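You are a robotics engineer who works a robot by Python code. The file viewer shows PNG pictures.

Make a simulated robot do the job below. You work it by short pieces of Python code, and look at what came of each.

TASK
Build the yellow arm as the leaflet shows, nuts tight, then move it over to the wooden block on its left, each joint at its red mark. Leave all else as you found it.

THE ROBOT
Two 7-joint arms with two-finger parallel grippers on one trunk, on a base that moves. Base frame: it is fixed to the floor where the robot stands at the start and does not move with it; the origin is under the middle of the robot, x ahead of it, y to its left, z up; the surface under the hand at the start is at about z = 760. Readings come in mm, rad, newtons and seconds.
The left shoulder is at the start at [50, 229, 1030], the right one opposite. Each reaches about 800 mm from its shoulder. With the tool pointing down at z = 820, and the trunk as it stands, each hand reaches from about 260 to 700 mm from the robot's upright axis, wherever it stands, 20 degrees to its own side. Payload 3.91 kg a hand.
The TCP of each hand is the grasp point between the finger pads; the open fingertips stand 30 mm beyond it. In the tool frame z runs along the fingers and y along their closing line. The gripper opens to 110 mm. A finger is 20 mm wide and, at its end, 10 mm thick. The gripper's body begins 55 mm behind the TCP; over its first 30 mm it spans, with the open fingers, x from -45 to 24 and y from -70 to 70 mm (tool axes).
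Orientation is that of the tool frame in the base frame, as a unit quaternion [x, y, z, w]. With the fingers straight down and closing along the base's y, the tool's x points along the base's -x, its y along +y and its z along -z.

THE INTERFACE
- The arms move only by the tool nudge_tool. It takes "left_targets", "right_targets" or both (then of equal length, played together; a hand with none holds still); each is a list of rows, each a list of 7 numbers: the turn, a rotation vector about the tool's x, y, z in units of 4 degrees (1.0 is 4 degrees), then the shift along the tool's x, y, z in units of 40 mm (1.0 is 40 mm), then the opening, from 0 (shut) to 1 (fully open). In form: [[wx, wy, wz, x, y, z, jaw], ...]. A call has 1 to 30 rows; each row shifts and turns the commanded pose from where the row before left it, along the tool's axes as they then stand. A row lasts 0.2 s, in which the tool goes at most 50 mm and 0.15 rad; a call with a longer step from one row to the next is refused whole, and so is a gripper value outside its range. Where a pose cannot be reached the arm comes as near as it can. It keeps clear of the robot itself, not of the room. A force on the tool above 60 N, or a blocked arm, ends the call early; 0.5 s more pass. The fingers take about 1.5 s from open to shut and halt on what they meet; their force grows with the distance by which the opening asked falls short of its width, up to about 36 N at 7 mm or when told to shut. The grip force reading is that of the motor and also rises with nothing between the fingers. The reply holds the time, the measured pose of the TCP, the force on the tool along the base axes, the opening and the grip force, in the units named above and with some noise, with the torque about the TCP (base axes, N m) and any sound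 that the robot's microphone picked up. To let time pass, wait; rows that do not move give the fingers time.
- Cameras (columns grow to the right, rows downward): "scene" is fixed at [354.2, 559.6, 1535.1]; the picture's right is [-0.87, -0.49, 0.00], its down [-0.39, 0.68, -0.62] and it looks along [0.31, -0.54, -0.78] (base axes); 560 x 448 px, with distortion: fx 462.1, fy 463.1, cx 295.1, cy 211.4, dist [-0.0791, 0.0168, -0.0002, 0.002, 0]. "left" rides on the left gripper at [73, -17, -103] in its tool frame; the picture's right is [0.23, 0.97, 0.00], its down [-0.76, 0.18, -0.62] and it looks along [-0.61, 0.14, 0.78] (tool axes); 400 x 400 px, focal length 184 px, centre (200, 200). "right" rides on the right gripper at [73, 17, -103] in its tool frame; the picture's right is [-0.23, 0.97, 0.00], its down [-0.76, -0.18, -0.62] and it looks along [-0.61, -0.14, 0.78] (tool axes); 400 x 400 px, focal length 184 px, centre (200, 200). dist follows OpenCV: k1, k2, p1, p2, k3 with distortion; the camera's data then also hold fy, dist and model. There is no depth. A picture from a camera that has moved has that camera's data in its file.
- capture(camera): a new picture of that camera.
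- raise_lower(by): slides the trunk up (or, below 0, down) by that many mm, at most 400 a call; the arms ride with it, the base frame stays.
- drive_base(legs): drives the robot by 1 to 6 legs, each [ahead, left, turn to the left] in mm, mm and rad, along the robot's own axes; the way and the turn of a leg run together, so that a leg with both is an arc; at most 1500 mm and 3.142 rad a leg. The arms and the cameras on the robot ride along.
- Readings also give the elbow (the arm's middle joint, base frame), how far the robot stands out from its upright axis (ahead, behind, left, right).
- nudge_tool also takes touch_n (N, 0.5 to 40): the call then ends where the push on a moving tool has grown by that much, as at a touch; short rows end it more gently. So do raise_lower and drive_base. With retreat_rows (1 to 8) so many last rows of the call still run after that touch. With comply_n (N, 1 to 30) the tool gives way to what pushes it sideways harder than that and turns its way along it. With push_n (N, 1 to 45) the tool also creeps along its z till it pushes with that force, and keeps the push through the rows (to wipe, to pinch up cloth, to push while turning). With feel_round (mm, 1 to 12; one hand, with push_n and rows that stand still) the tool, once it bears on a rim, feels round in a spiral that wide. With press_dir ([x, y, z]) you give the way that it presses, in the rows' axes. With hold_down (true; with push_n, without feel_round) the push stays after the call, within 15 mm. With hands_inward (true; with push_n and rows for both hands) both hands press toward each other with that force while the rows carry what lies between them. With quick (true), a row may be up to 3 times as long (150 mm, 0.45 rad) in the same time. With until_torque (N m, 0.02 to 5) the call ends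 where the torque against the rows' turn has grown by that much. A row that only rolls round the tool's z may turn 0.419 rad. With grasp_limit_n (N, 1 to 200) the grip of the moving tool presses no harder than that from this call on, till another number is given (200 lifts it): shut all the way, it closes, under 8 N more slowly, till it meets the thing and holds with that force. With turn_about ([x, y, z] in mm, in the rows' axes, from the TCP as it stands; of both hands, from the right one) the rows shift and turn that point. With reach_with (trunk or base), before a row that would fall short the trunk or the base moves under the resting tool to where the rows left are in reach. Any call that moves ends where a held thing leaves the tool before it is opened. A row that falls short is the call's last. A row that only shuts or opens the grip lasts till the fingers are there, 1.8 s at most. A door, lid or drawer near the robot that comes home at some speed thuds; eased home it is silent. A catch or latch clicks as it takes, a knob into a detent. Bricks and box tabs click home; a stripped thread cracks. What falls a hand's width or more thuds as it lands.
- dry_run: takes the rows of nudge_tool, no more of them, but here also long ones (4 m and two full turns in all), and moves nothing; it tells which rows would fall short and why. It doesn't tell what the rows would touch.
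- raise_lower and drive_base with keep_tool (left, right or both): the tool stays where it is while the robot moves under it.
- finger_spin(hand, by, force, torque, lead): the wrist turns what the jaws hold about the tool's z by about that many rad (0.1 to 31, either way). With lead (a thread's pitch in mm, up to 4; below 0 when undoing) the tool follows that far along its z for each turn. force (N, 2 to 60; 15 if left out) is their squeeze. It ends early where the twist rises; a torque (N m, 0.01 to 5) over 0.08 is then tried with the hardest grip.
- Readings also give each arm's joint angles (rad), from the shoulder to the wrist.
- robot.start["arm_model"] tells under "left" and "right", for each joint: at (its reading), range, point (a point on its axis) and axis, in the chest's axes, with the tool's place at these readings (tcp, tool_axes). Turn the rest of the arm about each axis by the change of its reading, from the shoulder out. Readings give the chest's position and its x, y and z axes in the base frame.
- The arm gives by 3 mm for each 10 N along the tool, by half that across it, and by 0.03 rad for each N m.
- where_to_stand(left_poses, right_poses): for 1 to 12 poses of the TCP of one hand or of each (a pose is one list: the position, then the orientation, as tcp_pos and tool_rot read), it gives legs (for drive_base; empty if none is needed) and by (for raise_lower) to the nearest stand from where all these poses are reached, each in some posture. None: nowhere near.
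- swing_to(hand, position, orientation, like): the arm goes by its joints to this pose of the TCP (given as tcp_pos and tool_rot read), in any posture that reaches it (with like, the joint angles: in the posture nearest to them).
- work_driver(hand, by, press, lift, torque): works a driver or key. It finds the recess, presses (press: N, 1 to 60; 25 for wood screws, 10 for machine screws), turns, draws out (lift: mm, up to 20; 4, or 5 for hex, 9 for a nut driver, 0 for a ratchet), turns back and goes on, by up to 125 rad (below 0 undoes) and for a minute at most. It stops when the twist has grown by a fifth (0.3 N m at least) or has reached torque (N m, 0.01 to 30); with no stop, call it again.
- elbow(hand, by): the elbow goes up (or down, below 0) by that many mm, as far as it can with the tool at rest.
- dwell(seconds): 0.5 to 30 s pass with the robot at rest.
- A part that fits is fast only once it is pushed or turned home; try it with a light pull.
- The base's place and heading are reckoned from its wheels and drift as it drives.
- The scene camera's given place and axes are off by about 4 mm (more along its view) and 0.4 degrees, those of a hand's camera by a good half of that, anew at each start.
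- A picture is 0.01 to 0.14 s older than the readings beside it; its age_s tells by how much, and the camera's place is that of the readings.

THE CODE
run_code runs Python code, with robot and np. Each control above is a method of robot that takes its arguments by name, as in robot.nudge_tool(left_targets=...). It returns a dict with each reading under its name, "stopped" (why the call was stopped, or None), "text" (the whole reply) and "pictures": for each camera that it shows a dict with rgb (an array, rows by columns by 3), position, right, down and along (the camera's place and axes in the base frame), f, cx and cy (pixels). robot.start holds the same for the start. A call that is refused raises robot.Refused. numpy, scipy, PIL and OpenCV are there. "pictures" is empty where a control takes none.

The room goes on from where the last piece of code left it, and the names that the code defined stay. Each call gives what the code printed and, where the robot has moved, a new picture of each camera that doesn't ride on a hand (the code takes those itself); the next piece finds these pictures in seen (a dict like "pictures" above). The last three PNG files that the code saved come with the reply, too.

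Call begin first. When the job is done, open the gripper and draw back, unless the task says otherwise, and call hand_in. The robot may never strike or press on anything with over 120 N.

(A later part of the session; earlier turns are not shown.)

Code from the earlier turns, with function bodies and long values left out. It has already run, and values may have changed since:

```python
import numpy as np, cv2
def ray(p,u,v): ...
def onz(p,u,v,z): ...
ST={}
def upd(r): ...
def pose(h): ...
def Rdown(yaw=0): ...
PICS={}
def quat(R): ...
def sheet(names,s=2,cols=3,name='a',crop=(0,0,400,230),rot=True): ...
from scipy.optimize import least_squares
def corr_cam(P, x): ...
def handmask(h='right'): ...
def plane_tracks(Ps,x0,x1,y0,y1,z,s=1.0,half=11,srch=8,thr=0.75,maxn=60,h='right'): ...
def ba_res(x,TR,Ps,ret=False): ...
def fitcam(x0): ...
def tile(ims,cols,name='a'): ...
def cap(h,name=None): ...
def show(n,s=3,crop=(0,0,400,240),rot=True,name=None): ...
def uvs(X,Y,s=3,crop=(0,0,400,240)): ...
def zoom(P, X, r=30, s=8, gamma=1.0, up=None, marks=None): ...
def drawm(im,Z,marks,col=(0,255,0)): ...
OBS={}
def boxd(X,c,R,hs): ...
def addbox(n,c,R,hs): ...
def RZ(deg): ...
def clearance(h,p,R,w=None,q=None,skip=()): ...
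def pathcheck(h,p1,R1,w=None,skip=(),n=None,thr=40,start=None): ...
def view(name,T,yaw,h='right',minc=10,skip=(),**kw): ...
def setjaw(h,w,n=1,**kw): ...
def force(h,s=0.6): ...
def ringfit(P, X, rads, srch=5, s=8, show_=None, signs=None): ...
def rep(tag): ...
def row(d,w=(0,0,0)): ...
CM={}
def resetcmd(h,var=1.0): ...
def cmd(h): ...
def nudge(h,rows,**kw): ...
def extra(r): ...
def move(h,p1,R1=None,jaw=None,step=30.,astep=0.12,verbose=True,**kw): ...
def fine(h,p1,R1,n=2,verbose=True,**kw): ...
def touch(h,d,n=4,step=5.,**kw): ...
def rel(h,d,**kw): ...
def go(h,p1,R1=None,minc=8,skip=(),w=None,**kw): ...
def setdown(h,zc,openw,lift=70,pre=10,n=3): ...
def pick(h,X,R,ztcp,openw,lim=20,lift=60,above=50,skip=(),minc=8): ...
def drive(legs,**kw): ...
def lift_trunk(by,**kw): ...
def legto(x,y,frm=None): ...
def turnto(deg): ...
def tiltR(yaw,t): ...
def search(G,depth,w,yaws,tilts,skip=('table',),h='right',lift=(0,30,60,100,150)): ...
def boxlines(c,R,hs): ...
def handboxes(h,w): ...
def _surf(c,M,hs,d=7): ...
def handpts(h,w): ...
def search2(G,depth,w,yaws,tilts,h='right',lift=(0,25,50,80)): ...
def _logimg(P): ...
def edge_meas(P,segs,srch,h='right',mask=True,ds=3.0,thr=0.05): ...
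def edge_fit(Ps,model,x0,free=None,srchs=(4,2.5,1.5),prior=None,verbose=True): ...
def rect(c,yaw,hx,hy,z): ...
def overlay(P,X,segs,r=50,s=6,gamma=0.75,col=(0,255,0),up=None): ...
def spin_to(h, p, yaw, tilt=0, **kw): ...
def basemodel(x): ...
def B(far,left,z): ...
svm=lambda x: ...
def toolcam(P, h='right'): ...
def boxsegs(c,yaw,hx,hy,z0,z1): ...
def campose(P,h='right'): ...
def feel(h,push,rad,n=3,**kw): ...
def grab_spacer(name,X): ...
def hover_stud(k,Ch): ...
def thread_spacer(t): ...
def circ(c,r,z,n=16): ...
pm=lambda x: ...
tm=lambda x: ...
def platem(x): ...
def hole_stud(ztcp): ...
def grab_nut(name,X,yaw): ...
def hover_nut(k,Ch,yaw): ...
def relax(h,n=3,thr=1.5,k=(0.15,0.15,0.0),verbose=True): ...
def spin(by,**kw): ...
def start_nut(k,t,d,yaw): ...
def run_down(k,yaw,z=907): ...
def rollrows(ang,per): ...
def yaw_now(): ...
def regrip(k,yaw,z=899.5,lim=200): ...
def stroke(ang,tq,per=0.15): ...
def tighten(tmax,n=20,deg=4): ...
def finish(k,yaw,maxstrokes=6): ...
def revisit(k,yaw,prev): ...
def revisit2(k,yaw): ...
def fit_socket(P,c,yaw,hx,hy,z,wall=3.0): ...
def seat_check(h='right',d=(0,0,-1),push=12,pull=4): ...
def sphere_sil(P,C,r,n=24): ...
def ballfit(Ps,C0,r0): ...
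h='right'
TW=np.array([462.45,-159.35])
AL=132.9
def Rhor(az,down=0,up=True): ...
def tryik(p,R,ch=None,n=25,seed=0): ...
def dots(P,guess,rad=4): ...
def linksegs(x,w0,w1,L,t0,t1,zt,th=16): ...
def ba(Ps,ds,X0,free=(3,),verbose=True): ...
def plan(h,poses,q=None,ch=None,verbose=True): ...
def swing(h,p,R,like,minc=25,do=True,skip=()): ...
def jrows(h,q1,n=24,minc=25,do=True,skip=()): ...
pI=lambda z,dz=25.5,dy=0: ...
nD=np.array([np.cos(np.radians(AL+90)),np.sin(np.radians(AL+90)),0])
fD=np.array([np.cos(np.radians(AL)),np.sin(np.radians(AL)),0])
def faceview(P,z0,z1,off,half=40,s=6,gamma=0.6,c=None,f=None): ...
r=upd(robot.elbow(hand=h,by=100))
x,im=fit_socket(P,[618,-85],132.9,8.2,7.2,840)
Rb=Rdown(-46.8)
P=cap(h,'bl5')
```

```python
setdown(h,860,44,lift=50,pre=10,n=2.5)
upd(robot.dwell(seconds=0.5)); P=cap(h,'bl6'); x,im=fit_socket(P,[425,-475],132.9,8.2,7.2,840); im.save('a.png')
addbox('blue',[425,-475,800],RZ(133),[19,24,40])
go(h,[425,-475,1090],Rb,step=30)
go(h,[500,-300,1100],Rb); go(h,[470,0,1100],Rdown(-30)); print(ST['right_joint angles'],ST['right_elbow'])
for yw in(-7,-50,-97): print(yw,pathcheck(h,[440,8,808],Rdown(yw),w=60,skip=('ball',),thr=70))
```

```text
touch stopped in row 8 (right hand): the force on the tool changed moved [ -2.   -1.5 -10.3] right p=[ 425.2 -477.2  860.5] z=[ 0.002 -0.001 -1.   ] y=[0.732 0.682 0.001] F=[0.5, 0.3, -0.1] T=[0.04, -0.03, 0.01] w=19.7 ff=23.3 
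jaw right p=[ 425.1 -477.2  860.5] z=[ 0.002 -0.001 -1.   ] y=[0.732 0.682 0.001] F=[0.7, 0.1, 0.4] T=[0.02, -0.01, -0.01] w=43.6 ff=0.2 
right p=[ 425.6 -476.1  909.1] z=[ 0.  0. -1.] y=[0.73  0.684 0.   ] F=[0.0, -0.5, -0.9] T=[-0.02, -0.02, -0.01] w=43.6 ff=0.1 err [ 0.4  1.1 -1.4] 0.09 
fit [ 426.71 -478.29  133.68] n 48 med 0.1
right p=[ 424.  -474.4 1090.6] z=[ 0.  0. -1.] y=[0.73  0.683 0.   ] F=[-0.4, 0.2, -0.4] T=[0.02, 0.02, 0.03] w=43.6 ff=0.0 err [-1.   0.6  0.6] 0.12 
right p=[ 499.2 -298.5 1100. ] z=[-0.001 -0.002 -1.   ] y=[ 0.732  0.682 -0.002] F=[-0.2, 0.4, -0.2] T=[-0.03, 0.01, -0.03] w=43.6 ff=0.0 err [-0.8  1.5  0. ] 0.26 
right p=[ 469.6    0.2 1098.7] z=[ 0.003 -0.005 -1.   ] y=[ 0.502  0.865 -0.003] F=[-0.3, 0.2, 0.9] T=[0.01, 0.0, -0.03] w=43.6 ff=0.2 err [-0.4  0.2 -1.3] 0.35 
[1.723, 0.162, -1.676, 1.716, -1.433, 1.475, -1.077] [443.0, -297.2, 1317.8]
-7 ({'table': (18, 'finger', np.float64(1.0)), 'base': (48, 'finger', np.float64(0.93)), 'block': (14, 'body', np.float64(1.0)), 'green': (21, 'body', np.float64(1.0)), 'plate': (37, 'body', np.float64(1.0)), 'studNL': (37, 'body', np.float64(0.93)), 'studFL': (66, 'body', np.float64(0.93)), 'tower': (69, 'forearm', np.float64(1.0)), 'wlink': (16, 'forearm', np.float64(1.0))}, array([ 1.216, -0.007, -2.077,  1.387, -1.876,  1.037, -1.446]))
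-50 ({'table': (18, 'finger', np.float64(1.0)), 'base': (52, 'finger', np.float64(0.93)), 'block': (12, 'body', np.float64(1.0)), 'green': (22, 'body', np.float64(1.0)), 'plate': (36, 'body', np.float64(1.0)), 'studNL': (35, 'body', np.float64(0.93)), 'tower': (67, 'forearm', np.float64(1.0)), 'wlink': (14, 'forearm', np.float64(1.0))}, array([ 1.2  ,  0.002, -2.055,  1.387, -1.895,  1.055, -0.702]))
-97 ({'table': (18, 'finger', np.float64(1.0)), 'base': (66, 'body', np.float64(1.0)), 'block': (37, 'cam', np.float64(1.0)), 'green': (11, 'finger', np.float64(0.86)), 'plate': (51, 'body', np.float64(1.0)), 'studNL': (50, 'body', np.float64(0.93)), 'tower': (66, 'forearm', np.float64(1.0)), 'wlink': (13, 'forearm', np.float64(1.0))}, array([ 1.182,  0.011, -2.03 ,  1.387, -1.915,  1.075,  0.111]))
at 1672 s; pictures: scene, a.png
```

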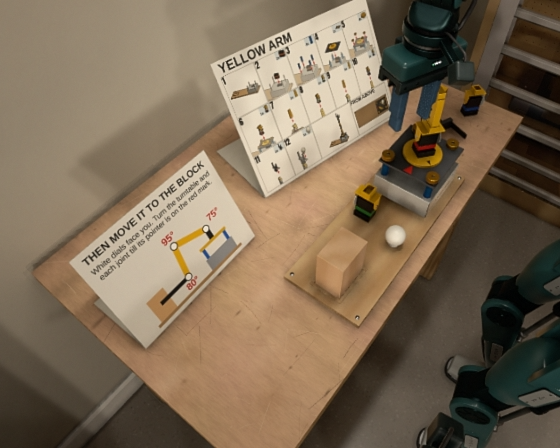

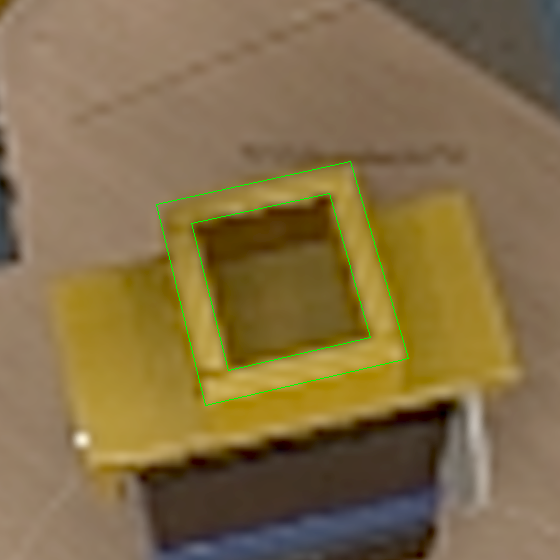

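```python
addbox('blue',[426.5,-478,800],RZ(133),[19,24,40])
R=Rdown(-7)
go(h,[440,8,960],R,jaw=60/110,w=60)
r=upd(robot.elbow(hand=h,by=60)); CM.clear(); print(ST['right_joint angles'],ST['right_elbow'],extra(r))
go(h,[440,8,860],R); fine(h,[440,8,860],R); upd(robot.dwell(seconds=0.5))
print(ST['right_joint angles'],pathcheck(h,[440,8,808],R,w=60,skip=('ball',),thr=70))
def ballfit(Ps,C0,r0=20):
    x=np.array(C0,float)
    for sr in(4,2.5,1.5):
        M=[edge_meas(P,sphere_sil(P,x,r0),sr) for P in Ps]
        def res(y):
            out=[]
            for P,m in zip(Ps,M):
                for a in m:
                    o,d=ray(P,*a[2]); v=y-o; out.append(np.linalg.norm(v-d*(v@d))-r0)
            return np.r_[out,0.02*(y-C0)]
        s=least_squares(res,x,loss='cauchy',f_scale=0.4); x=s.x
    print('ball',np.round(x,2),len(s.fun),np.median(np.abs(s.fun))); return x
P=cap(h,'ba7'); Q=toolcam(P); xt=ballfit([Q],[0,0,62],19.9)
```

```text
right p=[442.    8.  960.8] z=[ 0.004  0.002 -1.   ] y=[0.114 0.993 0.002] F=[-0.5, -0.4, 0.3] T=[0.0, 0.03, -0.01] w=59.8 ff=0.1 err [2.  0.  0.8] 0.53 
[1.702, 0.005, -2.105, 1.717, -1.51, 1.025, -1.361] [443.4, -250.4, 1307.3] 
right p=[438.    5.4 857.8] z=[-0.002 -0.006 -1.   ] y=[ 0.124  0.992 -0.006] F=[0.4, 0.4, 0.8] T=[-0.02, 0.0, 0.02] w=59.8 ff=0.1 err [-2.  -2.6 -2.2] 0.38 
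   near {'block': (27, 'finger', np.float64(1.0)), 'ball': (15, 'finger', np.float64(1.0))}
fine right p=[439.    8.3 859.7] z=[-0.    -0.006 -1.   ] y=[ 0.124  0.992 -0.006] F=[0.8, -0.3, -0.5] T=[-0.01, 0.01, 0.04] w=59.8 ff=0.1 err [-1.   0.3 -0.3] 0.36
[1.499, -0.084, -2.255, 1.529, -1.627, 0.894, -1.358] ({'table': (18, 'finger', np.float64(1.0)), 'base': (48, 'finger', np.float64(0.5)), 'block': (14, 'body', np.float64(1.0)), 'green': (21, 'body', np.float64(1.0)), 'plate': (37, 'body', np.float64(1.0)), 'studNL': (37, 'body', np.float64(1.0)), 'studFL': (67, 'body', np.float64(1.0)), 'wlink': (37, 'forearm', np.float64(1.0))}, array([ 1.374, -0.121, -2.313,  1.387, -1.67 ,  0.836, -1.395]))
ball [-1.14  0.58 62.22] 51 0.062346392728208855
at 1678 s; pictures: scene
```

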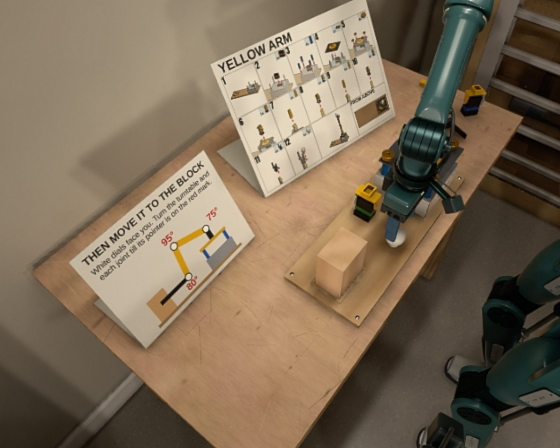

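```python
pick(h,[441.8,7.8],R,810,60,lim=12,lift=80,above=40,skip=('ball',))
del OBS['ball']
go(h,[450,0,1100],R,step=20); go(h,[520,-300,1100],Rdown(-20),step=25); go(h,[585,-470,1000],Rdown(-20),step=25); print(ST['right_joint angles'])
go(h,[585,-470,860],Rdown(-20),step=20)
P=cap(h,'ba8'); show('ba8',name='a')
```

```text
touch none moved [ -0.6  -0.3 -38.9] right p=[440.1   9.3 810.7] z=[-0.002 -0.006 -1.   ] y=[ 0.124  0.992 -0.006] F=[0.3, -0.6, 0.2] T=[0.0, -0.01, 0.01] w=59.8 ff=0.2 
fine right p=[441.1   8.7 808.1] z=[ 0.002  0.008 -1.   ] y=[0.124 0.992 0.008] F=[-0.3, 0.7, 0.2] T=[0.01, -0.01, 0.03] w=59.8 ff=0.0 err [-0.7  0.9 -1.9] 0.49
jaw right p=[441.    8.8 808.1] z=[ 0.     0.008 -1.   ] y=[0.124 0.992 0.008] F=[-0.9, -0.2, -0.1] T=[0.0, 0.03, 0.0] w=38.4 ff=9.9 
right p=[440.6  10.2 889.4] z=[ 0.003  0.01  -1.   ] y=[0.126 0.992 0.01 ] F=[0.0, 0.7, -0.5] T=[0.0, 0.01, 0.02] w=38.4 ff=10.0 err [-1.2  2.4 -0.6] 0.63 
right p=[ 448.9   -3.  1100. ] z=[ 0.003  0.01  -1.   ] y=[0.126 0.992 0.01 ] F=[0.5, -0.1, 0.0] T=[-0.01, 0.02, 0.02] w=38.4 ff=9.7 err [-1.1 -3.   0. ] 0.63 
right p=[ 520.6 -297.8 1100.9] z=[-0.    -0.002 -1.   ] y=[ 0.341  0.94  -0.002] F=[0.2, -0.3, -0.1] T=[0.02, -0.03, -0.01] w=38.4 ff=10.0 err [0.6 2.2 0.9] 0.14 
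right p=[ 586.1 -471.8 1000.5] z=[-0.002  0.    -1.   ] y=[ 0.341  0.94  -0.   ] F=[0.3, 0.2, -0.8] T=[-0.05, 0.0, -0.01] w=38.4 ff=9.7 err [ 1.1 -1.8  0.5] 0.14 
[1.712, 1.038, -2.058, 1.337, -1.408, 1.234, -2.538]
right p=[ 585.  -471.3  858.3] z=[-0.    -0.002 -1.   ] y=[ 0.341  0.94  -0.002] F=[-0.1, 0.3, -0.8] T=[0.0, 0.02, -0.01] w=38.4 ff=9.2 err [ 0.  -1.3 -1.7] 0.14
at 1696 s; pictures: scene, a.png
```

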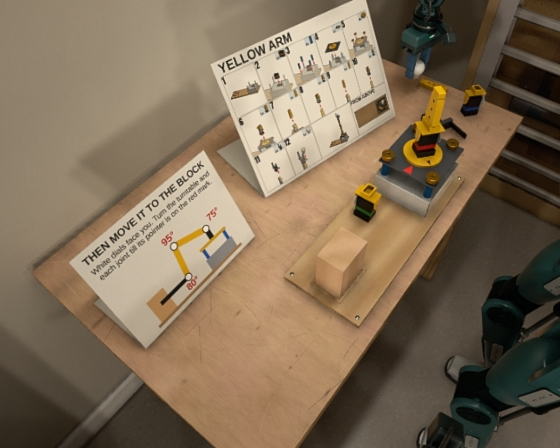

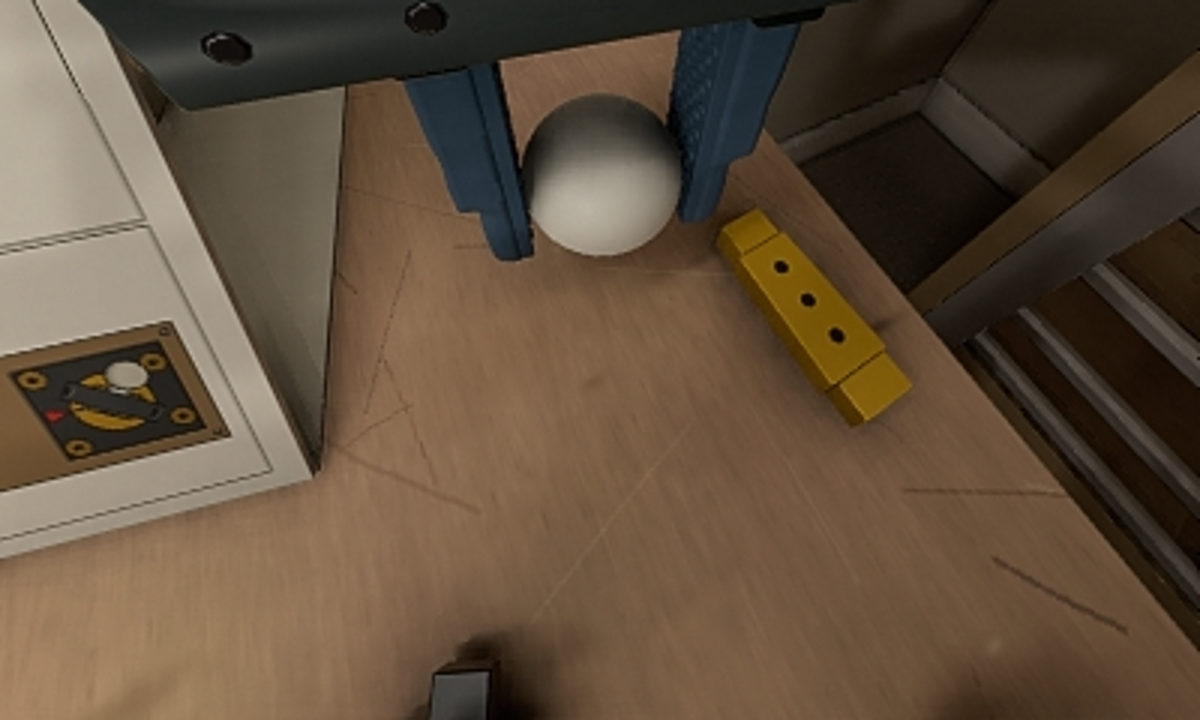

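```python
Rq=Rdown(-20)
go(h,[592,-464,812],Rq,step=15); fine(h,[592,-464,808],Rq)
r=touch(h,[0,0,-16],n=2,step=1.0); print(force(h))
if r['stopped']:
    BALLTCP=pose(h)[0].copy()
    setjaw(h,43); upd(robot.dwell(seconds=0.5)); setjaw(h,52)
    rel(h,[0,0,60],step=12); upd(robot.dwell(seconds=0.5))
    P=cap(h,'ba9'); xb9=ballfit([P],[592,-464,788],19.9); show('ba9',name='a')
    addbox('ball',[592,-464,784],np.eye(3),[20,20,24])
```

```text
right p=[ 591.7 -463.7  812.8] z=[-0.    -0.002 -1.   ] y=[ 0.341  0.94  -0.002] F=[0.1, -0.1, 0.0] T=[0.04, 0.04, -0.03] w=38.4 ff=10.3 err [-0.3  0.3  0.8] 0.14 
   near {'leaf1': (27, 'body', np.float64(1.0)), 'table': (22, 'finger', np.float64(1.0))}
fine right p=[ 592.5 -462.2  807.3] z=[-0.    -0.002 -1.   ] y=[ 0.341  0.94  -0.002] F=[-0.5, 0.2, -0.8] T=[-0.03, -0.01, -0.01] w=38.4 ff=10.0 err [ 0.5  1.8 -0.7] 0.14
touch stopped in row 12 (right hand): the force on the tool change moved [-0.4 -2.4 -9.6] right p=[ 592.1 -464.6  797.7] z=[-0.    -0.002 -1.   ] y=[ 0.341  0.94  -0.002] F=[-0.3, 0.2, 0.5] T=[0.02, -0.04, 0.03] w=38.4 ff=10.0 
(array([0.4, 0. , 0.9]), array([ 0.01, -0.04, -0.04]))
jaw right p=[ 592.2 -464.5  797.6] z=[-0.    -0.002 -1.   ] y=[ 0.341  0.94  -0.002] F=[0.2, -1.0, 0.0] T=[0.0, 0.0, 0.01] w=43.3 ff=0.1 
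jaw right p=[ 591.6 -464.6  797.6] z=[-0.    -0.002 -1.   ] y=[ 0.341  0.94  -0.002] F=[-0.2, -1.1, 0.5] T=[0.0, 0.02, -0.01] w=52.6 ff=0.1 
right p=[ 590.8 -463.4  857.1] z=[-0.    -0.002 -1.   ] y=[ 0.341  0.94  -0.002] F=[-0.9, -1.4, -0.7] T=[-0.02, 0.01, 0.01] w=52.6 ff=0.0 err [-1.3  1.2 -0.6] 0.14 
ball [ 591.71 -464.7   785.6 ] 51 0.05629734949041065
at 1705 s; pictures: scene, a.png
```

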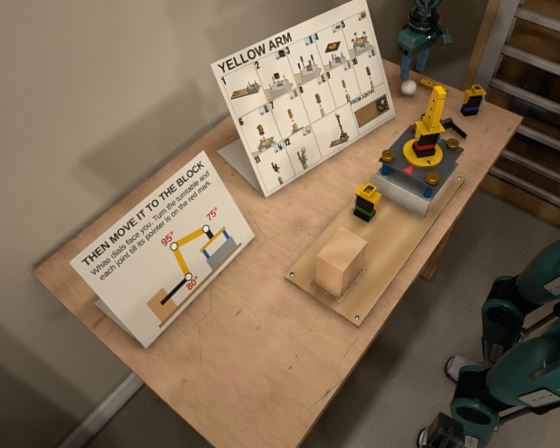

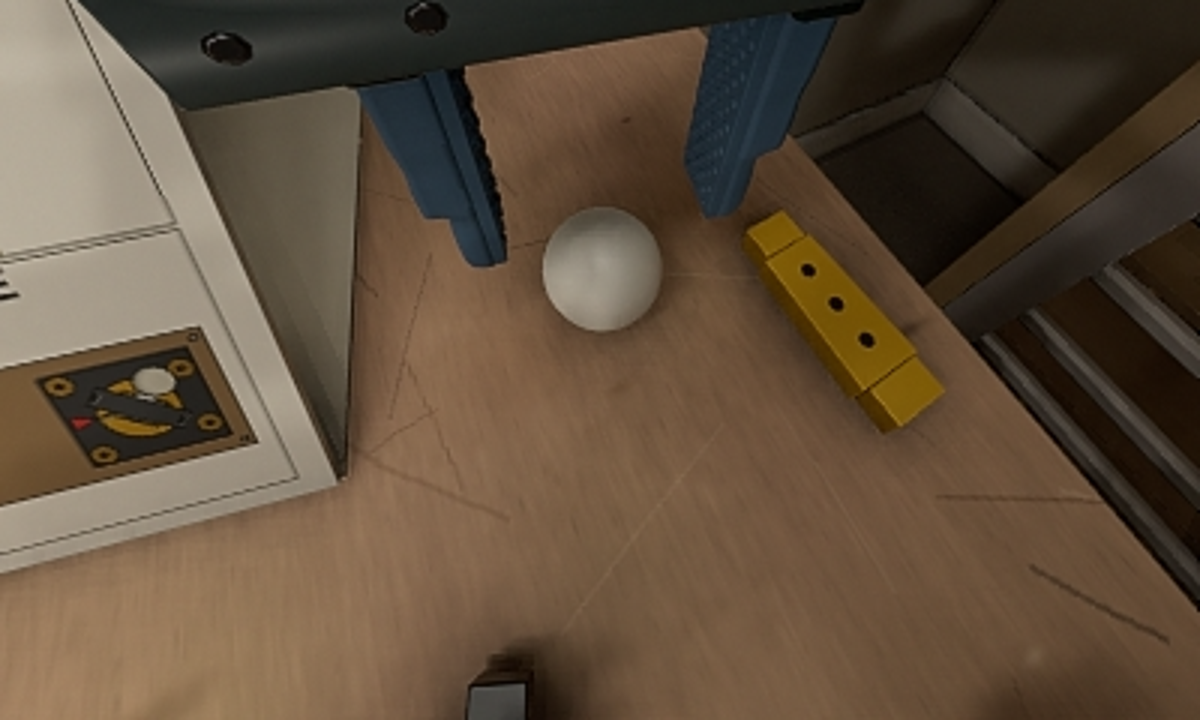

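```python
go(h,[570,-464,900],Rq); go(h,[540,-400,1090],Rdown(-47),jaw=1.0)
T=np.r_[TW,1025.8]
view('wt1',T,-47,D=160,a=12); view('wt2',T,-137,D=160,a=12)
ims=[]
for n in('wt1','wt2'):
    x=edge_fit([PICS[n]],lambda x:rect(x[:2],x[2],11.2,6.7,1025.8),[*TW,AL]); ims.append(overlay(PICS[n],T,rect(x[:2],x[2],11.2,6.7,1025.8),r=30,s=8))
    print(n,(x[:2]-TW)@fD[:2],(x[:2]-TW)@nD[:2])
tile(ims,2,'a'); print(ST['right_joint angles'])
```

```text
right p=[ 571.1 -464.   900.1] z=[ 0.001 -0.004 -1.   ] y=[ 0.341  0.94  -0.004] F=[0.1, -0.9, 0.4] T=[0.01, 0.05, 0.01] w=52.6 ff=0.1 err [1.1 0.  0.1] 0.27 
right p=[ 540.7 -399.4 1090.7] z=[ 0.001 -0.003 -1.   ] y=[ 0.732  0.682 -0.001] F=[-0.3, -0.1, 0.2] T=[-0.01, 0.02, -0.01] w=109.9 ff=0.0 err [0.7 0.6 0.7] 0.16 
wt1 right p=[ 476.7 -202.3 1081.3] z=[-0.003 -0.001 -1.   ] y=[ 0.729  0.685 -0.003] F=[-0.7, 0.0, 0.9] T=[0.01, 0.02, -0.01] w=109.9 ff=0.1
wt2 right p=[ 422.4 -173.3 1077.9] z=[ 0.003  0.003 -1.   ] y=[ 0.682 -0.732 -0.   ] F=[0.3, 0.9, 0.6] T=[0.01, -0.03, 0.0] w=109.9 ff=0.0
fit [ 461.39 -159.63  134.03] n 34 med 0.15
wt1 0.5124829387946794 0.9690021120260693
fit [ 462.24 -161.03  134.65] n 31 med 0.16
wt2 -1.0860262160966074 1.301949769591846
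[1.948, 0.721, -1.988, 2.241, -1.449, 1.271, 0.693]
at 1714 s; pictures: scene, a.png
```

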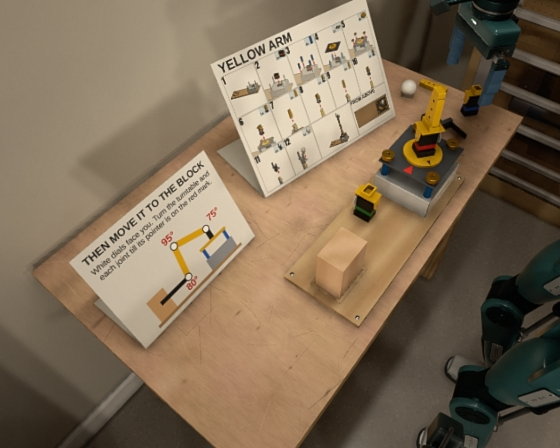

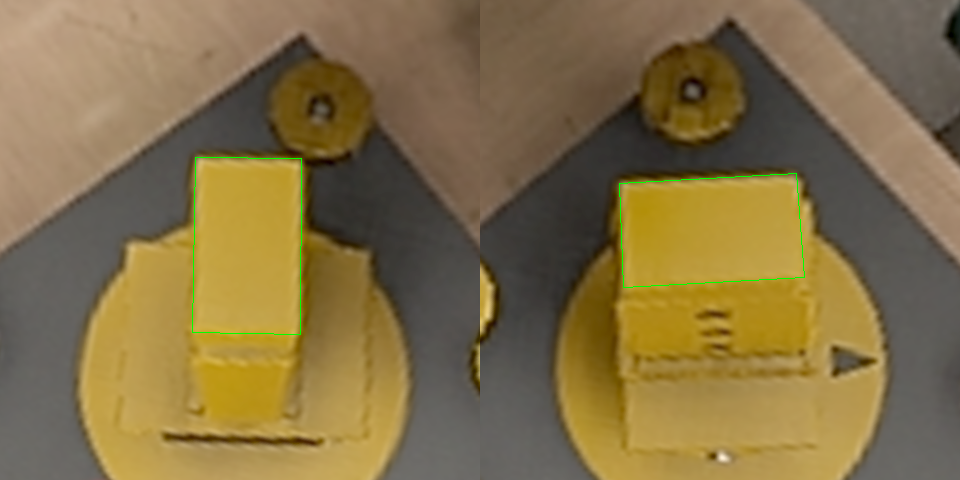

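```python
TW2=np.array([461.9,-160.5]); AL2=134.2
go(h,[440,-120,1100],Rdown(-90)); go(h,[510,-10,1090],Rdown(-7.4)); 
R=Rdown(-7.4)
go(h,[522,-22,960],R,jaw=60/110,w=70)
r=upd(robot.elbow(hand=h,by=60)); CM.clear(); print(ST['right_joint angles'],ST['right_elbow'],extra(r))
go(h,[522,-24,900],R); fine(h,[522,-24,900],R); upd(robot.dwell(seconds=0.5))
P=cap(h,'gr4'); x,im=fit_socket(P,[522,-24],82.6,10.25,7.15,850); im.save('a.png')
p,Rc=cmd(h); Q=toolcam(P); 
print(pathcheck(h,[522,-24,809],R,w=56,skip=('green',),thr=70)); show('gr4',crop=(100,80,300,260),s=5,name='b')
```

```text
right p=[ 439.8 -119.9 1099.3] z=[ 0.  0. -1.] y=[1.    0.003 0.   ] F=[0.6, -0.3, 0.1] T=[0.03, 0.0, 0.0] w=109.9 ff=0.1 err [-0.2  0.1 -0.7] 0.16 
   near {'wlink': (29, 'finger', np.float64(0.17))}
right p=[ 510.8  -10.1 1089.2] z=[-0.002 -0.002 -1.   ] y=[ 0.128  0.992 -0.002] F=[-0.1, 0.3, -0.3] T=[0.01, 0.0, 0.01] w=109.9 ff=0.2 err [ 0.8 -0.1 -0.8] 0.17 
right p=[521.9 -21.1 959. ] z=[-0.    -0.004 -1.   ] y=[ 0.128  0.992 -0.004] F=[0.8, -0.3, -0.9] T=[0.01, 0.02, 0.0] w=89.0 ff=0.0 err [-0.1  0.9 -1. ] 0.24 
[1.742, 0.03, -2.217, 1.494, -1.309, 0.958, -1.684] [442.3, -257.1, 1315.2] 
right p=[521.1 -25.7 900.6] z=[-0.006 -0.006 -1.   ] y=[ 0.13   0.992 -0.006] F=[-1.2, 0.3, 0.3] T=[-0.01, -0.01, -0.03] w=61.9 ff=0.1 err [-0.9 -1.7  0.6] 0.49 
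   near {'green': (26, 'finger', np.float64(1.0)), 'plate': (35, 'finger', np.float64(1.0)), 'studFL': (31, 'finger', np.float64(1.0))}
fine right p=[521.2 -24.7 899.9] z=[ 0.     0.004 -1.   ] y=[0.13  0.992 0.004] F=[-0.1, 0.6, -0.2] T=[0.01, -0.02, -0.01] w=61.9 ff=0.1 err [-0.8 -0.7 -0.1] 0.24
fit [520.96 -29.06  82.46] n 56 med 0.16
({'table': (19, 'finger', np.float64(1.0)), 'base': (29, 'finger', np.float64(0.75)), 'block': (35, 'body', np.float64(1.0)), 'plate': (16, 'body', np.float64(1.0)), 'studNL': (56, 'body', np.float64(0.75)), 'studFL': (16, 'body', np.float64(1.0)), 'tower': (54, 'body', np.float64(0.25)), 'wlink': (26, 'forearm', np.float64(1.0))}, array([ 1.375, -0.072, -2.319,  1.149, -1.445,  0.824, -1.762]))
at 1724 s; pictures: scene, a.png, b.png
```

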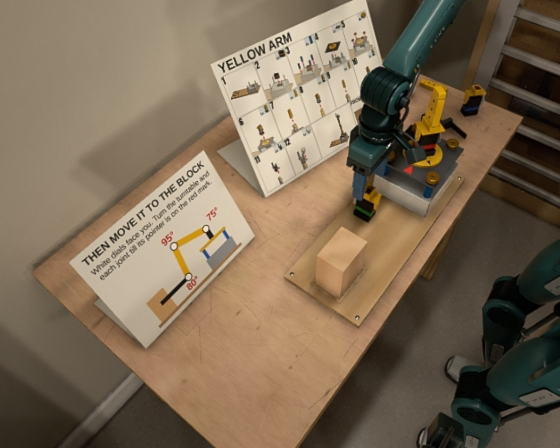

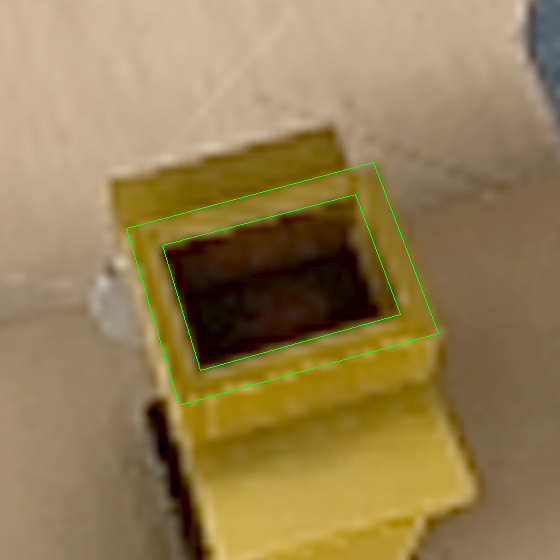

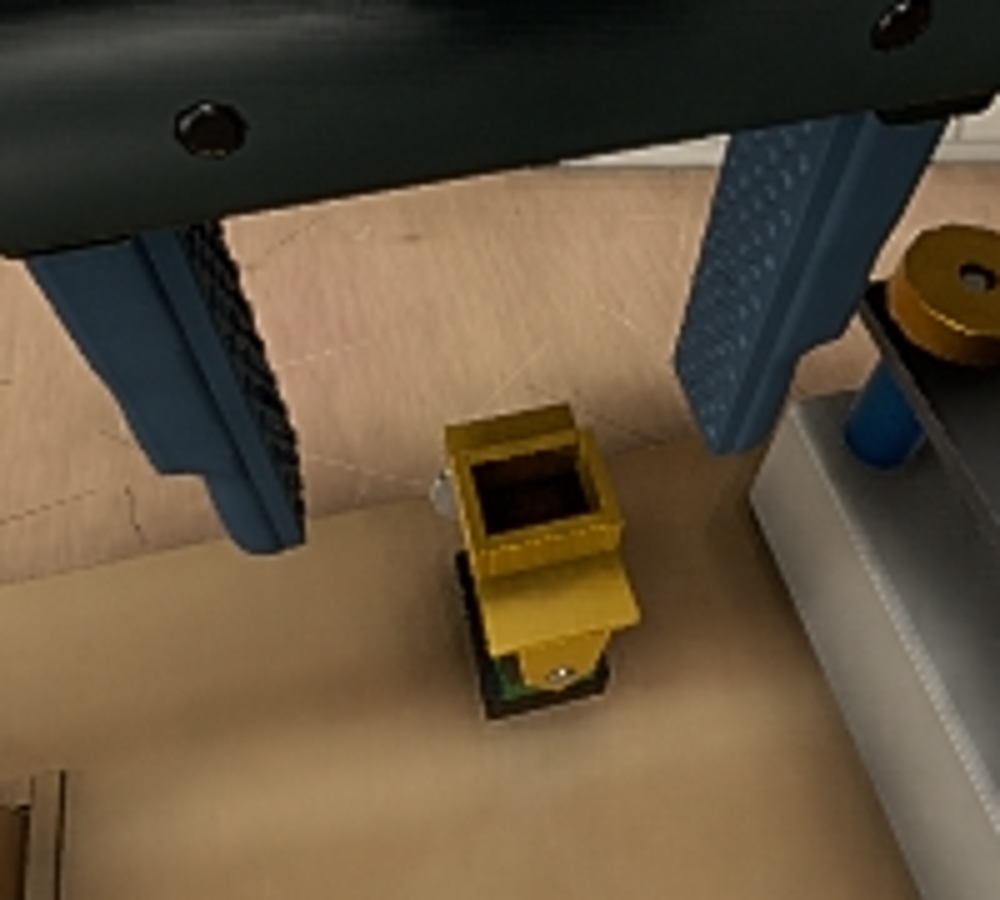

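```python
cr=(100,80,300,260)
a=onz(P,*uvs(488,718,5,cr),770); b=onz(P,*uvs(607,692,5,cr),770); print(a,b,np.linalg.norm(a-b),(a+b)/2+RZ(-7.5)@[18,0,0])
R=Rdown(-7.5); G=np.array([521.8,-29.1])
print(pathcheck(h,[*G,812],R,w=48,skip=('green',),thr=40))
setjaw(h,46)
GG=pick(h,G,R,812,46,lim=200,lift=0,above=75,skip=('green',),minc=8)
print(force(h)); P=cap(h,'gr5'); show('gr5',crop=(80,80,320,300),s=4,name='a')
```

```text
[505.934 -13.069 770.   ] [501.451 -41.833 770.   ] 29.111251106032427 [521.538 -29.8   770.   ]
({'table': (22, 'finger', np.float64(1.0)), 'base': (28, 'finger', np.float64(1.0)), 'plate': (11, 'body', np.float64(1.0)), 'studFL': (11, 'body', np.float64(1.0)), 'wlink': (27, 'forearm', np.float64(1.0))}, array([ 1.389, -0.056, -2.322,  1.176, -1.449,  0.82 , -1.753]))
jaw right p=[521.2 -24.7 899.9] z=[ 0.     0.004 -1.   ] y=[0.13  0.992 0.004] F=[0.8, 1.5, -0.3] T=[-0.01, 0.01, 0.02] w=47.1 ff=0.2 
touch none moved [  0.2   0.2 -76.4] right p=[522.3 -28.9 811. ] z=[-0.002  0.004 -1.   ] y=[0.13  0.992 0.004] F=[0.1, -0.8, -0.4] T=[0.04, 0.01, 0.03] w=46.4 ff=0.2 
fine right p=[522.1 -28.9 811. ] z=[ 0.     0.004 -1.   ] y=[0.128 0.992 0.004] F=[-0.4, -0.2, 0.2] T=[0.0, 0.01, -0.04] w=46.4 ff=0.2 err [ 0.3  0.2 -1. ] 0.28
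jaw right p=[522.2 -28.8 811.1] z=[ 0.004  0.002 -1.   ] y=[0.13  0.992 0.002] F=[0.7, 0.4, 1.0] T=[-0.05, -0.03, -0.02] w=28.9 ff=36.1 
(array([ 0.4,  0.3, -0.9]), array([0.02, 0.  , 0.02]))
at 1732 s; pictures: scene, a.png
```

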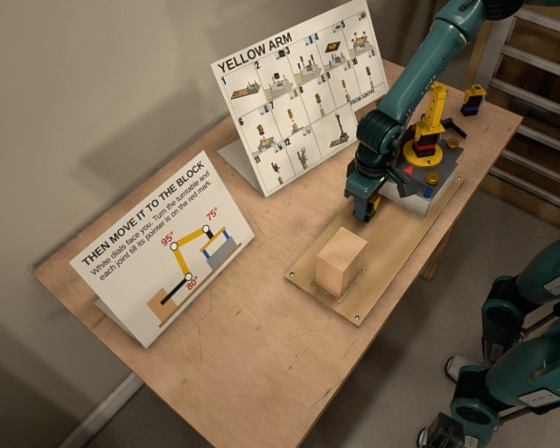

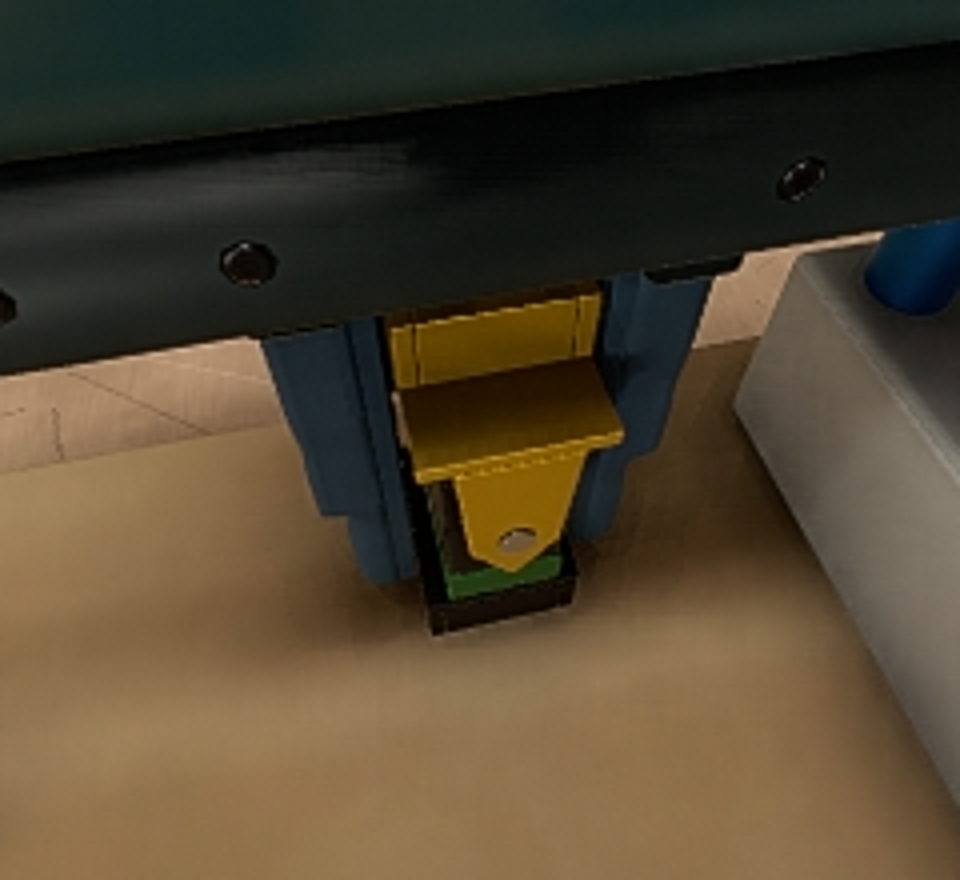

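```python
setjaw(h,38)
print(pathcheck(h,[*G,805.5],R,w=38,skip=('green',),thr=40))
r=touch(h,np.r_[G,805.5]-cmd(h)[0],n=3,step=2)
fine(h,[*G,805.5],R,n=1)
setjaw(h,0,grasp_limit_n=200); print(force(h)); GG=cmd(h)
rel(h,[0,0,30],step=10)
P=cap(h,'gr6'); show('gr6',crop=(80,80,320,300),s=4,name='a'); print(GG[0])
```

```text
jaw right p=[522.1 -28.8 811.1] z=[ 0.004  0.002 -1.   ] y=[0.13  0.992 0.002] F=[-0.5, 0.3, 0.7] T=[0.01, -0.04, 0.01] w=37.8 ff=0.1 
({'table': (16, 'finger', np.float64(1.0)), 'base': (33, 'finger', np.float64(0.5)), 'plate': (11, 'body', np.float64(0.5)), 'studFL': (11, 'body', np.float64(0.5)), 'wlink': (14, 'forearm', np.float64(1.0))}, array([ 1.316, -0.014, -2.207,  1.159, -1.573,  0.895, -1.749]))
touch none moved [ 1.1 -0.3 -6.2] right p=[523.2 -29.1 804.9] z=[ 0.004  0.002 -1.   ] y=[0.13  0.992 0.002] F=[0.1, 0.5, 0.5] T=[-0.02, 0.0, 0.06] w=37.8 ff=0.0 
fine right p=[523.4 -29.3 805. ] z=[ 0.004  0.002 -1.   ] y=[0.13  0.992 0.002] F=[-0.5, 0.9, 0.3] T=[0.0, 0.01, 0.01] w=37.8 ff=0.1 err [ 1.6 -0.2 -0.5] 0.26
jaw right p=[523.5 -29.4 805.1] z=[ 0.004  0.002 -1.   ] y=[0.13  0.992 0.002] F=[0.5, -0.7, -0.2] T=[0.01, 0.01, 0.02] w=28.5 ff=35.7 
(array([ 1. , -0.4, -0.5]), array([-0.01, -0.05,  0.01]))
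right p=[522.2 -28.3 833.9] z=[ 0.004  0.002 -1.   ] y=[0.13  0.992 0.002] F=[0.5, 0.8, -0.8] T=[0.0, 0.0, -0.02] w=28.5 ff=36.1 err [ 0.4  0.8 -1.6] 0.26 
[521.8 -29.1 805.5]
at 1737 s; pictures: scene, a.png
```

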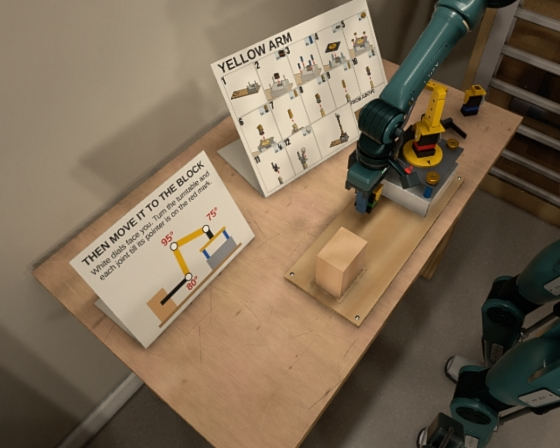

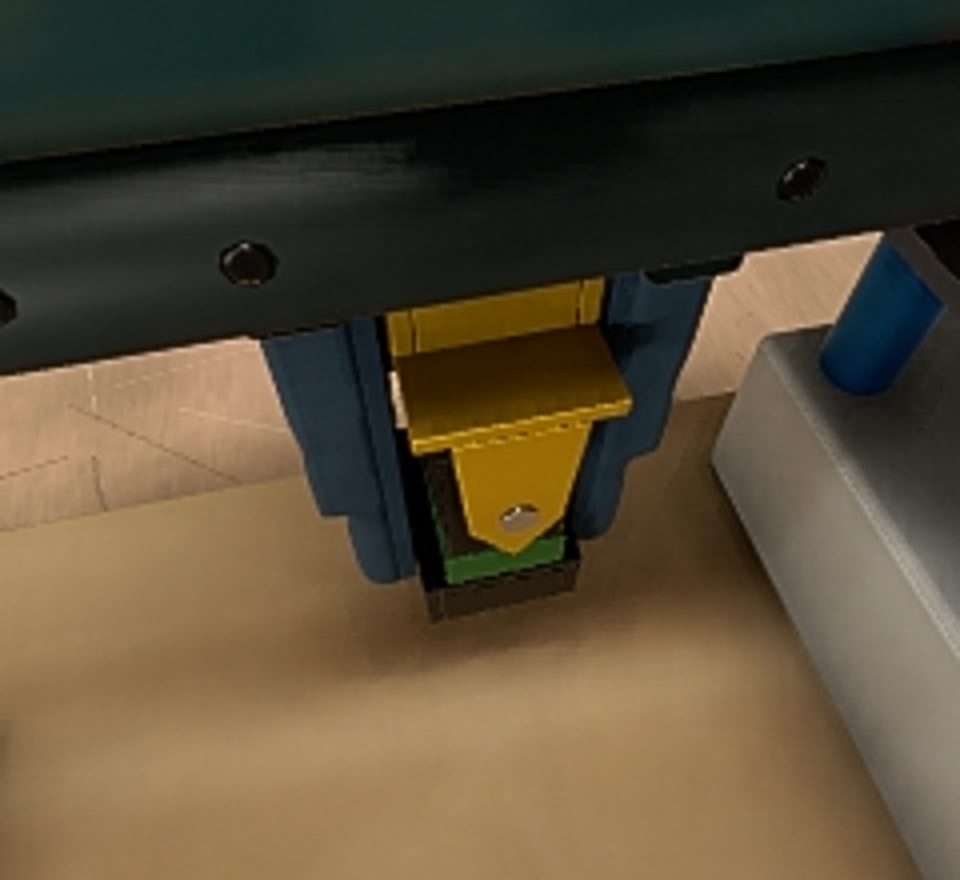

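```python
cr=(80,80,320,300); Q=toolcam(P)
for nm,z,pts in(('flange',-31.7,[(411,440),(629,402)]),('foot',35.3,[(431,622),(576,590)]),('sockbase',-31.7,[(391,358),(603,322)])):
    print(nm,[np.round(onz(Q,*uvs(*a,4,cr),z),1) for a in pts])
go(h,[522,-20,960],R,step=20,skip=('green',)); del OBS['green']
go(h,[515,-20,1100],R,step=20)
Ri=Rdown(AL2-270)
spin_to(h,[480,-100,1105],AL2-270)
go(h,[*TW2,1085],Ri); fine(h,[*TW2,1072],Ri,n=3); upd(robot.dwell(seconds=0.5)); print(ST['right_joint angles'],ST['chest position'])
P=cap(h,'gi1'); show('gi1',crop=(100,80,300,260),s=5,name='a')
S=robot.capture(camera='scene')['pictures']['scene']; zoom(S,np.r_[TW2,1030],r=60,s=7)[0].save('b.png')
```

```text
flange [array([ 22.7,  14.1, -31.7]), array([ 23.1, -13.2, -31.7])]
foot [array([18.5, 14.6, 35.3]), array([ 18.5, -14.8,  35.3])]
sockbase [array([  9.2,  14.5, -31.7]), array([  9.2, -14.6, -31.7])]
right p=[522.7 -19.  959.3] z=[-0.004 -0.002 -1.   ] y=[ 0.13   0.992 -0.002] F=[-0.2, -0.1, -1.0] T=[-0.02, 0.03, -0.01] w=28.5 ff=36.3 err [ 0.7  1.  -0.7] 0.26 
   near {'studFL': (34, 'body', np.float64(0.17))}
right p=[ 516.   -20.2 1100.1] z=[-0.004 -0.002 -1.   ] y=[ 0.128  0.992 -0.002] F=[-0.1, -0.3, -1.0] T=[0.0, -0.01, 0.02] w=28.5 ff=35.9 err [ 1.  -0.2  0.1] 0.3 
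right p=[ 478.2  -99.4 1104.8] z=[-0.001 -0.003 -1.   ] y=[ 0.695 -0.719  0.001] F=[0.7, -0.3, -1.3] T=[0.0, 0.0, 0.05] w=28.5 ff=36.1 err [-1.8  0.6 -0.2] 0.22 
right p=[ 463.4 -160.  1083.7] z=[-0.001 -0.003 -1.   ] y=[ 0.695 -0.719  0.001] F=[-0.1, 0.1, -1.0] T=[-0.03, 0.0, -0.04] w=28.5 ff=35.5 err [ 1.5  0.5 -1.3] 0.22 
   near {'wlink': (28, 'finger', np.float64(1.0))}
fine right p=[ 462.8 -161.6 1071.8] z=[-0.003 -0.003 -1.   ] y=[ 0.695 -0.719  0.   ] F=[-0.3, -0.3, 0.0] T=[-0.02, -0.01, -0.01] w=28.5 ff=36.1 err [ 0.9 -1.1 -0.2] 0.3
[2.124, 0.527, -2.244, 2.07, -1.283, 1.049, 0.534] [84.1, -37.8, 1271.4]
at 1747 s; pictures: scene, a.png, b.png
```

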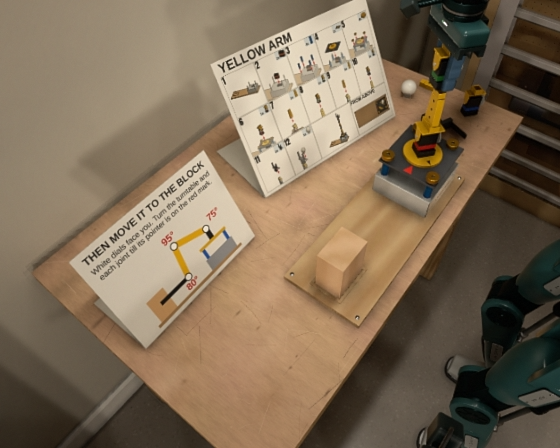

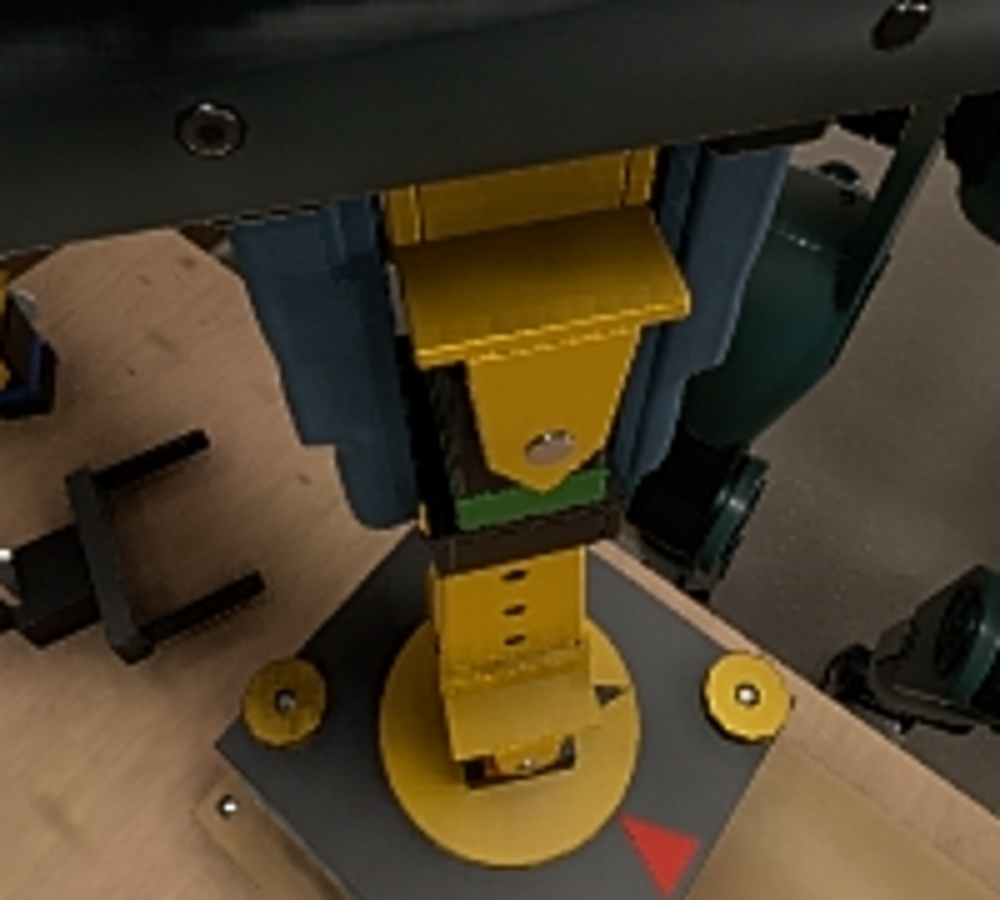

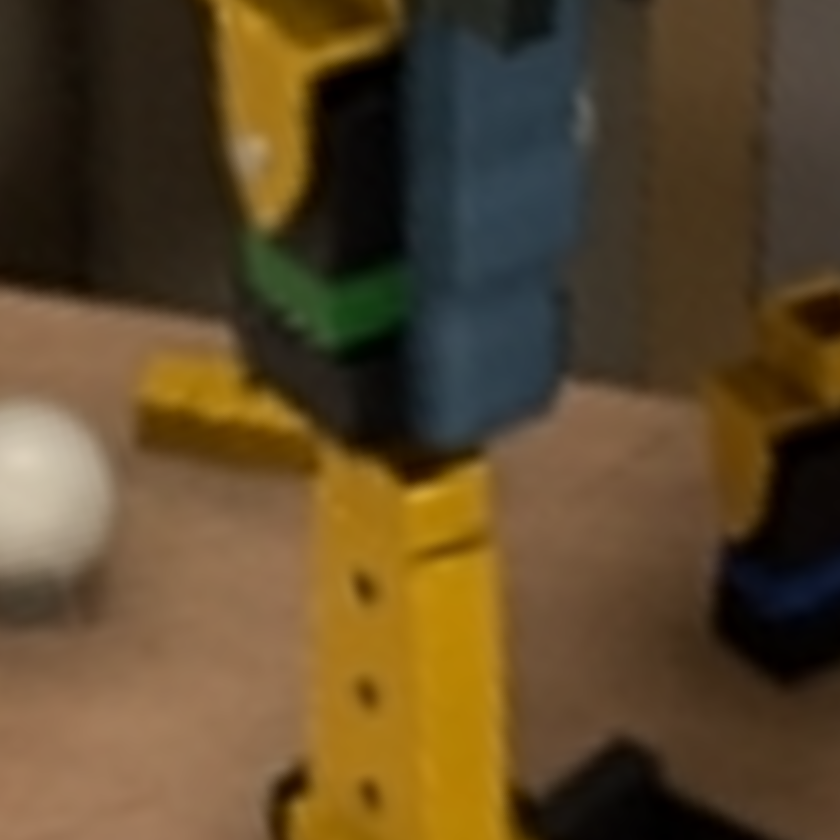

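```python
cr=(100,80,300,260); Q=toolcam(P)
dd=dots(P,[uvs(514,575,5,cr),uvs(515,610,5,cr),uvs(516,640,5,cr)],rad=2)
for a,z in zip(dd,(1003,984.2,965.5)): print(np.round(onz(Q,*a,1072-z),2))
fine(h,[*TW2,1065],Ri,n=2)
r=touch(h,[0,0,-20],n=4,step=0.8); print(force(h))
P=cap(h,'gi2'); show('gi2',crop=(100,80,300,260),s=5,name='a')
S=robot.capture(camera='scene')['pictures']['scene']; zoom(S,np.r_[TW2,1030],r=60,s=7)[0].save('b.png')
```

```text
[ 7.99 -0.66 69.  ]
[ 8.15 -0.74 87.8 ]
[  8.25  -0.79 106.5 ]
fine right p=[ 462.  -159.  1064.1] z=[-0.001 -0.003 -1.   ] y=[ 0.695 -0.719  0.001] F=[-0.2, 0.2, -0.5] T=[0.01, -0.01, -0.01] w=28.5 ff=35.9 err [ 0.1  1.5 -0.9] 0.22
touch stopped in row 25 (right hand): the force on the tool change moved [  0.4  -1.7 -16.1] right p=[ 462.4 -160.7 1048. ] z=[-0.003  0.001 -1.   ] y=[ 0.695 -0.719 -0.003] F=[0.8, 0.1, 1.6] T=[0.12, 0.03, -0.01] w=28.5 ff=36.1 heard: snap
(array([ 0.3, -0.8,  1.4]), array([ 0.11,  0.07, -0.05]))
at 1754 s; pictures: scene, a.png, b.png
```

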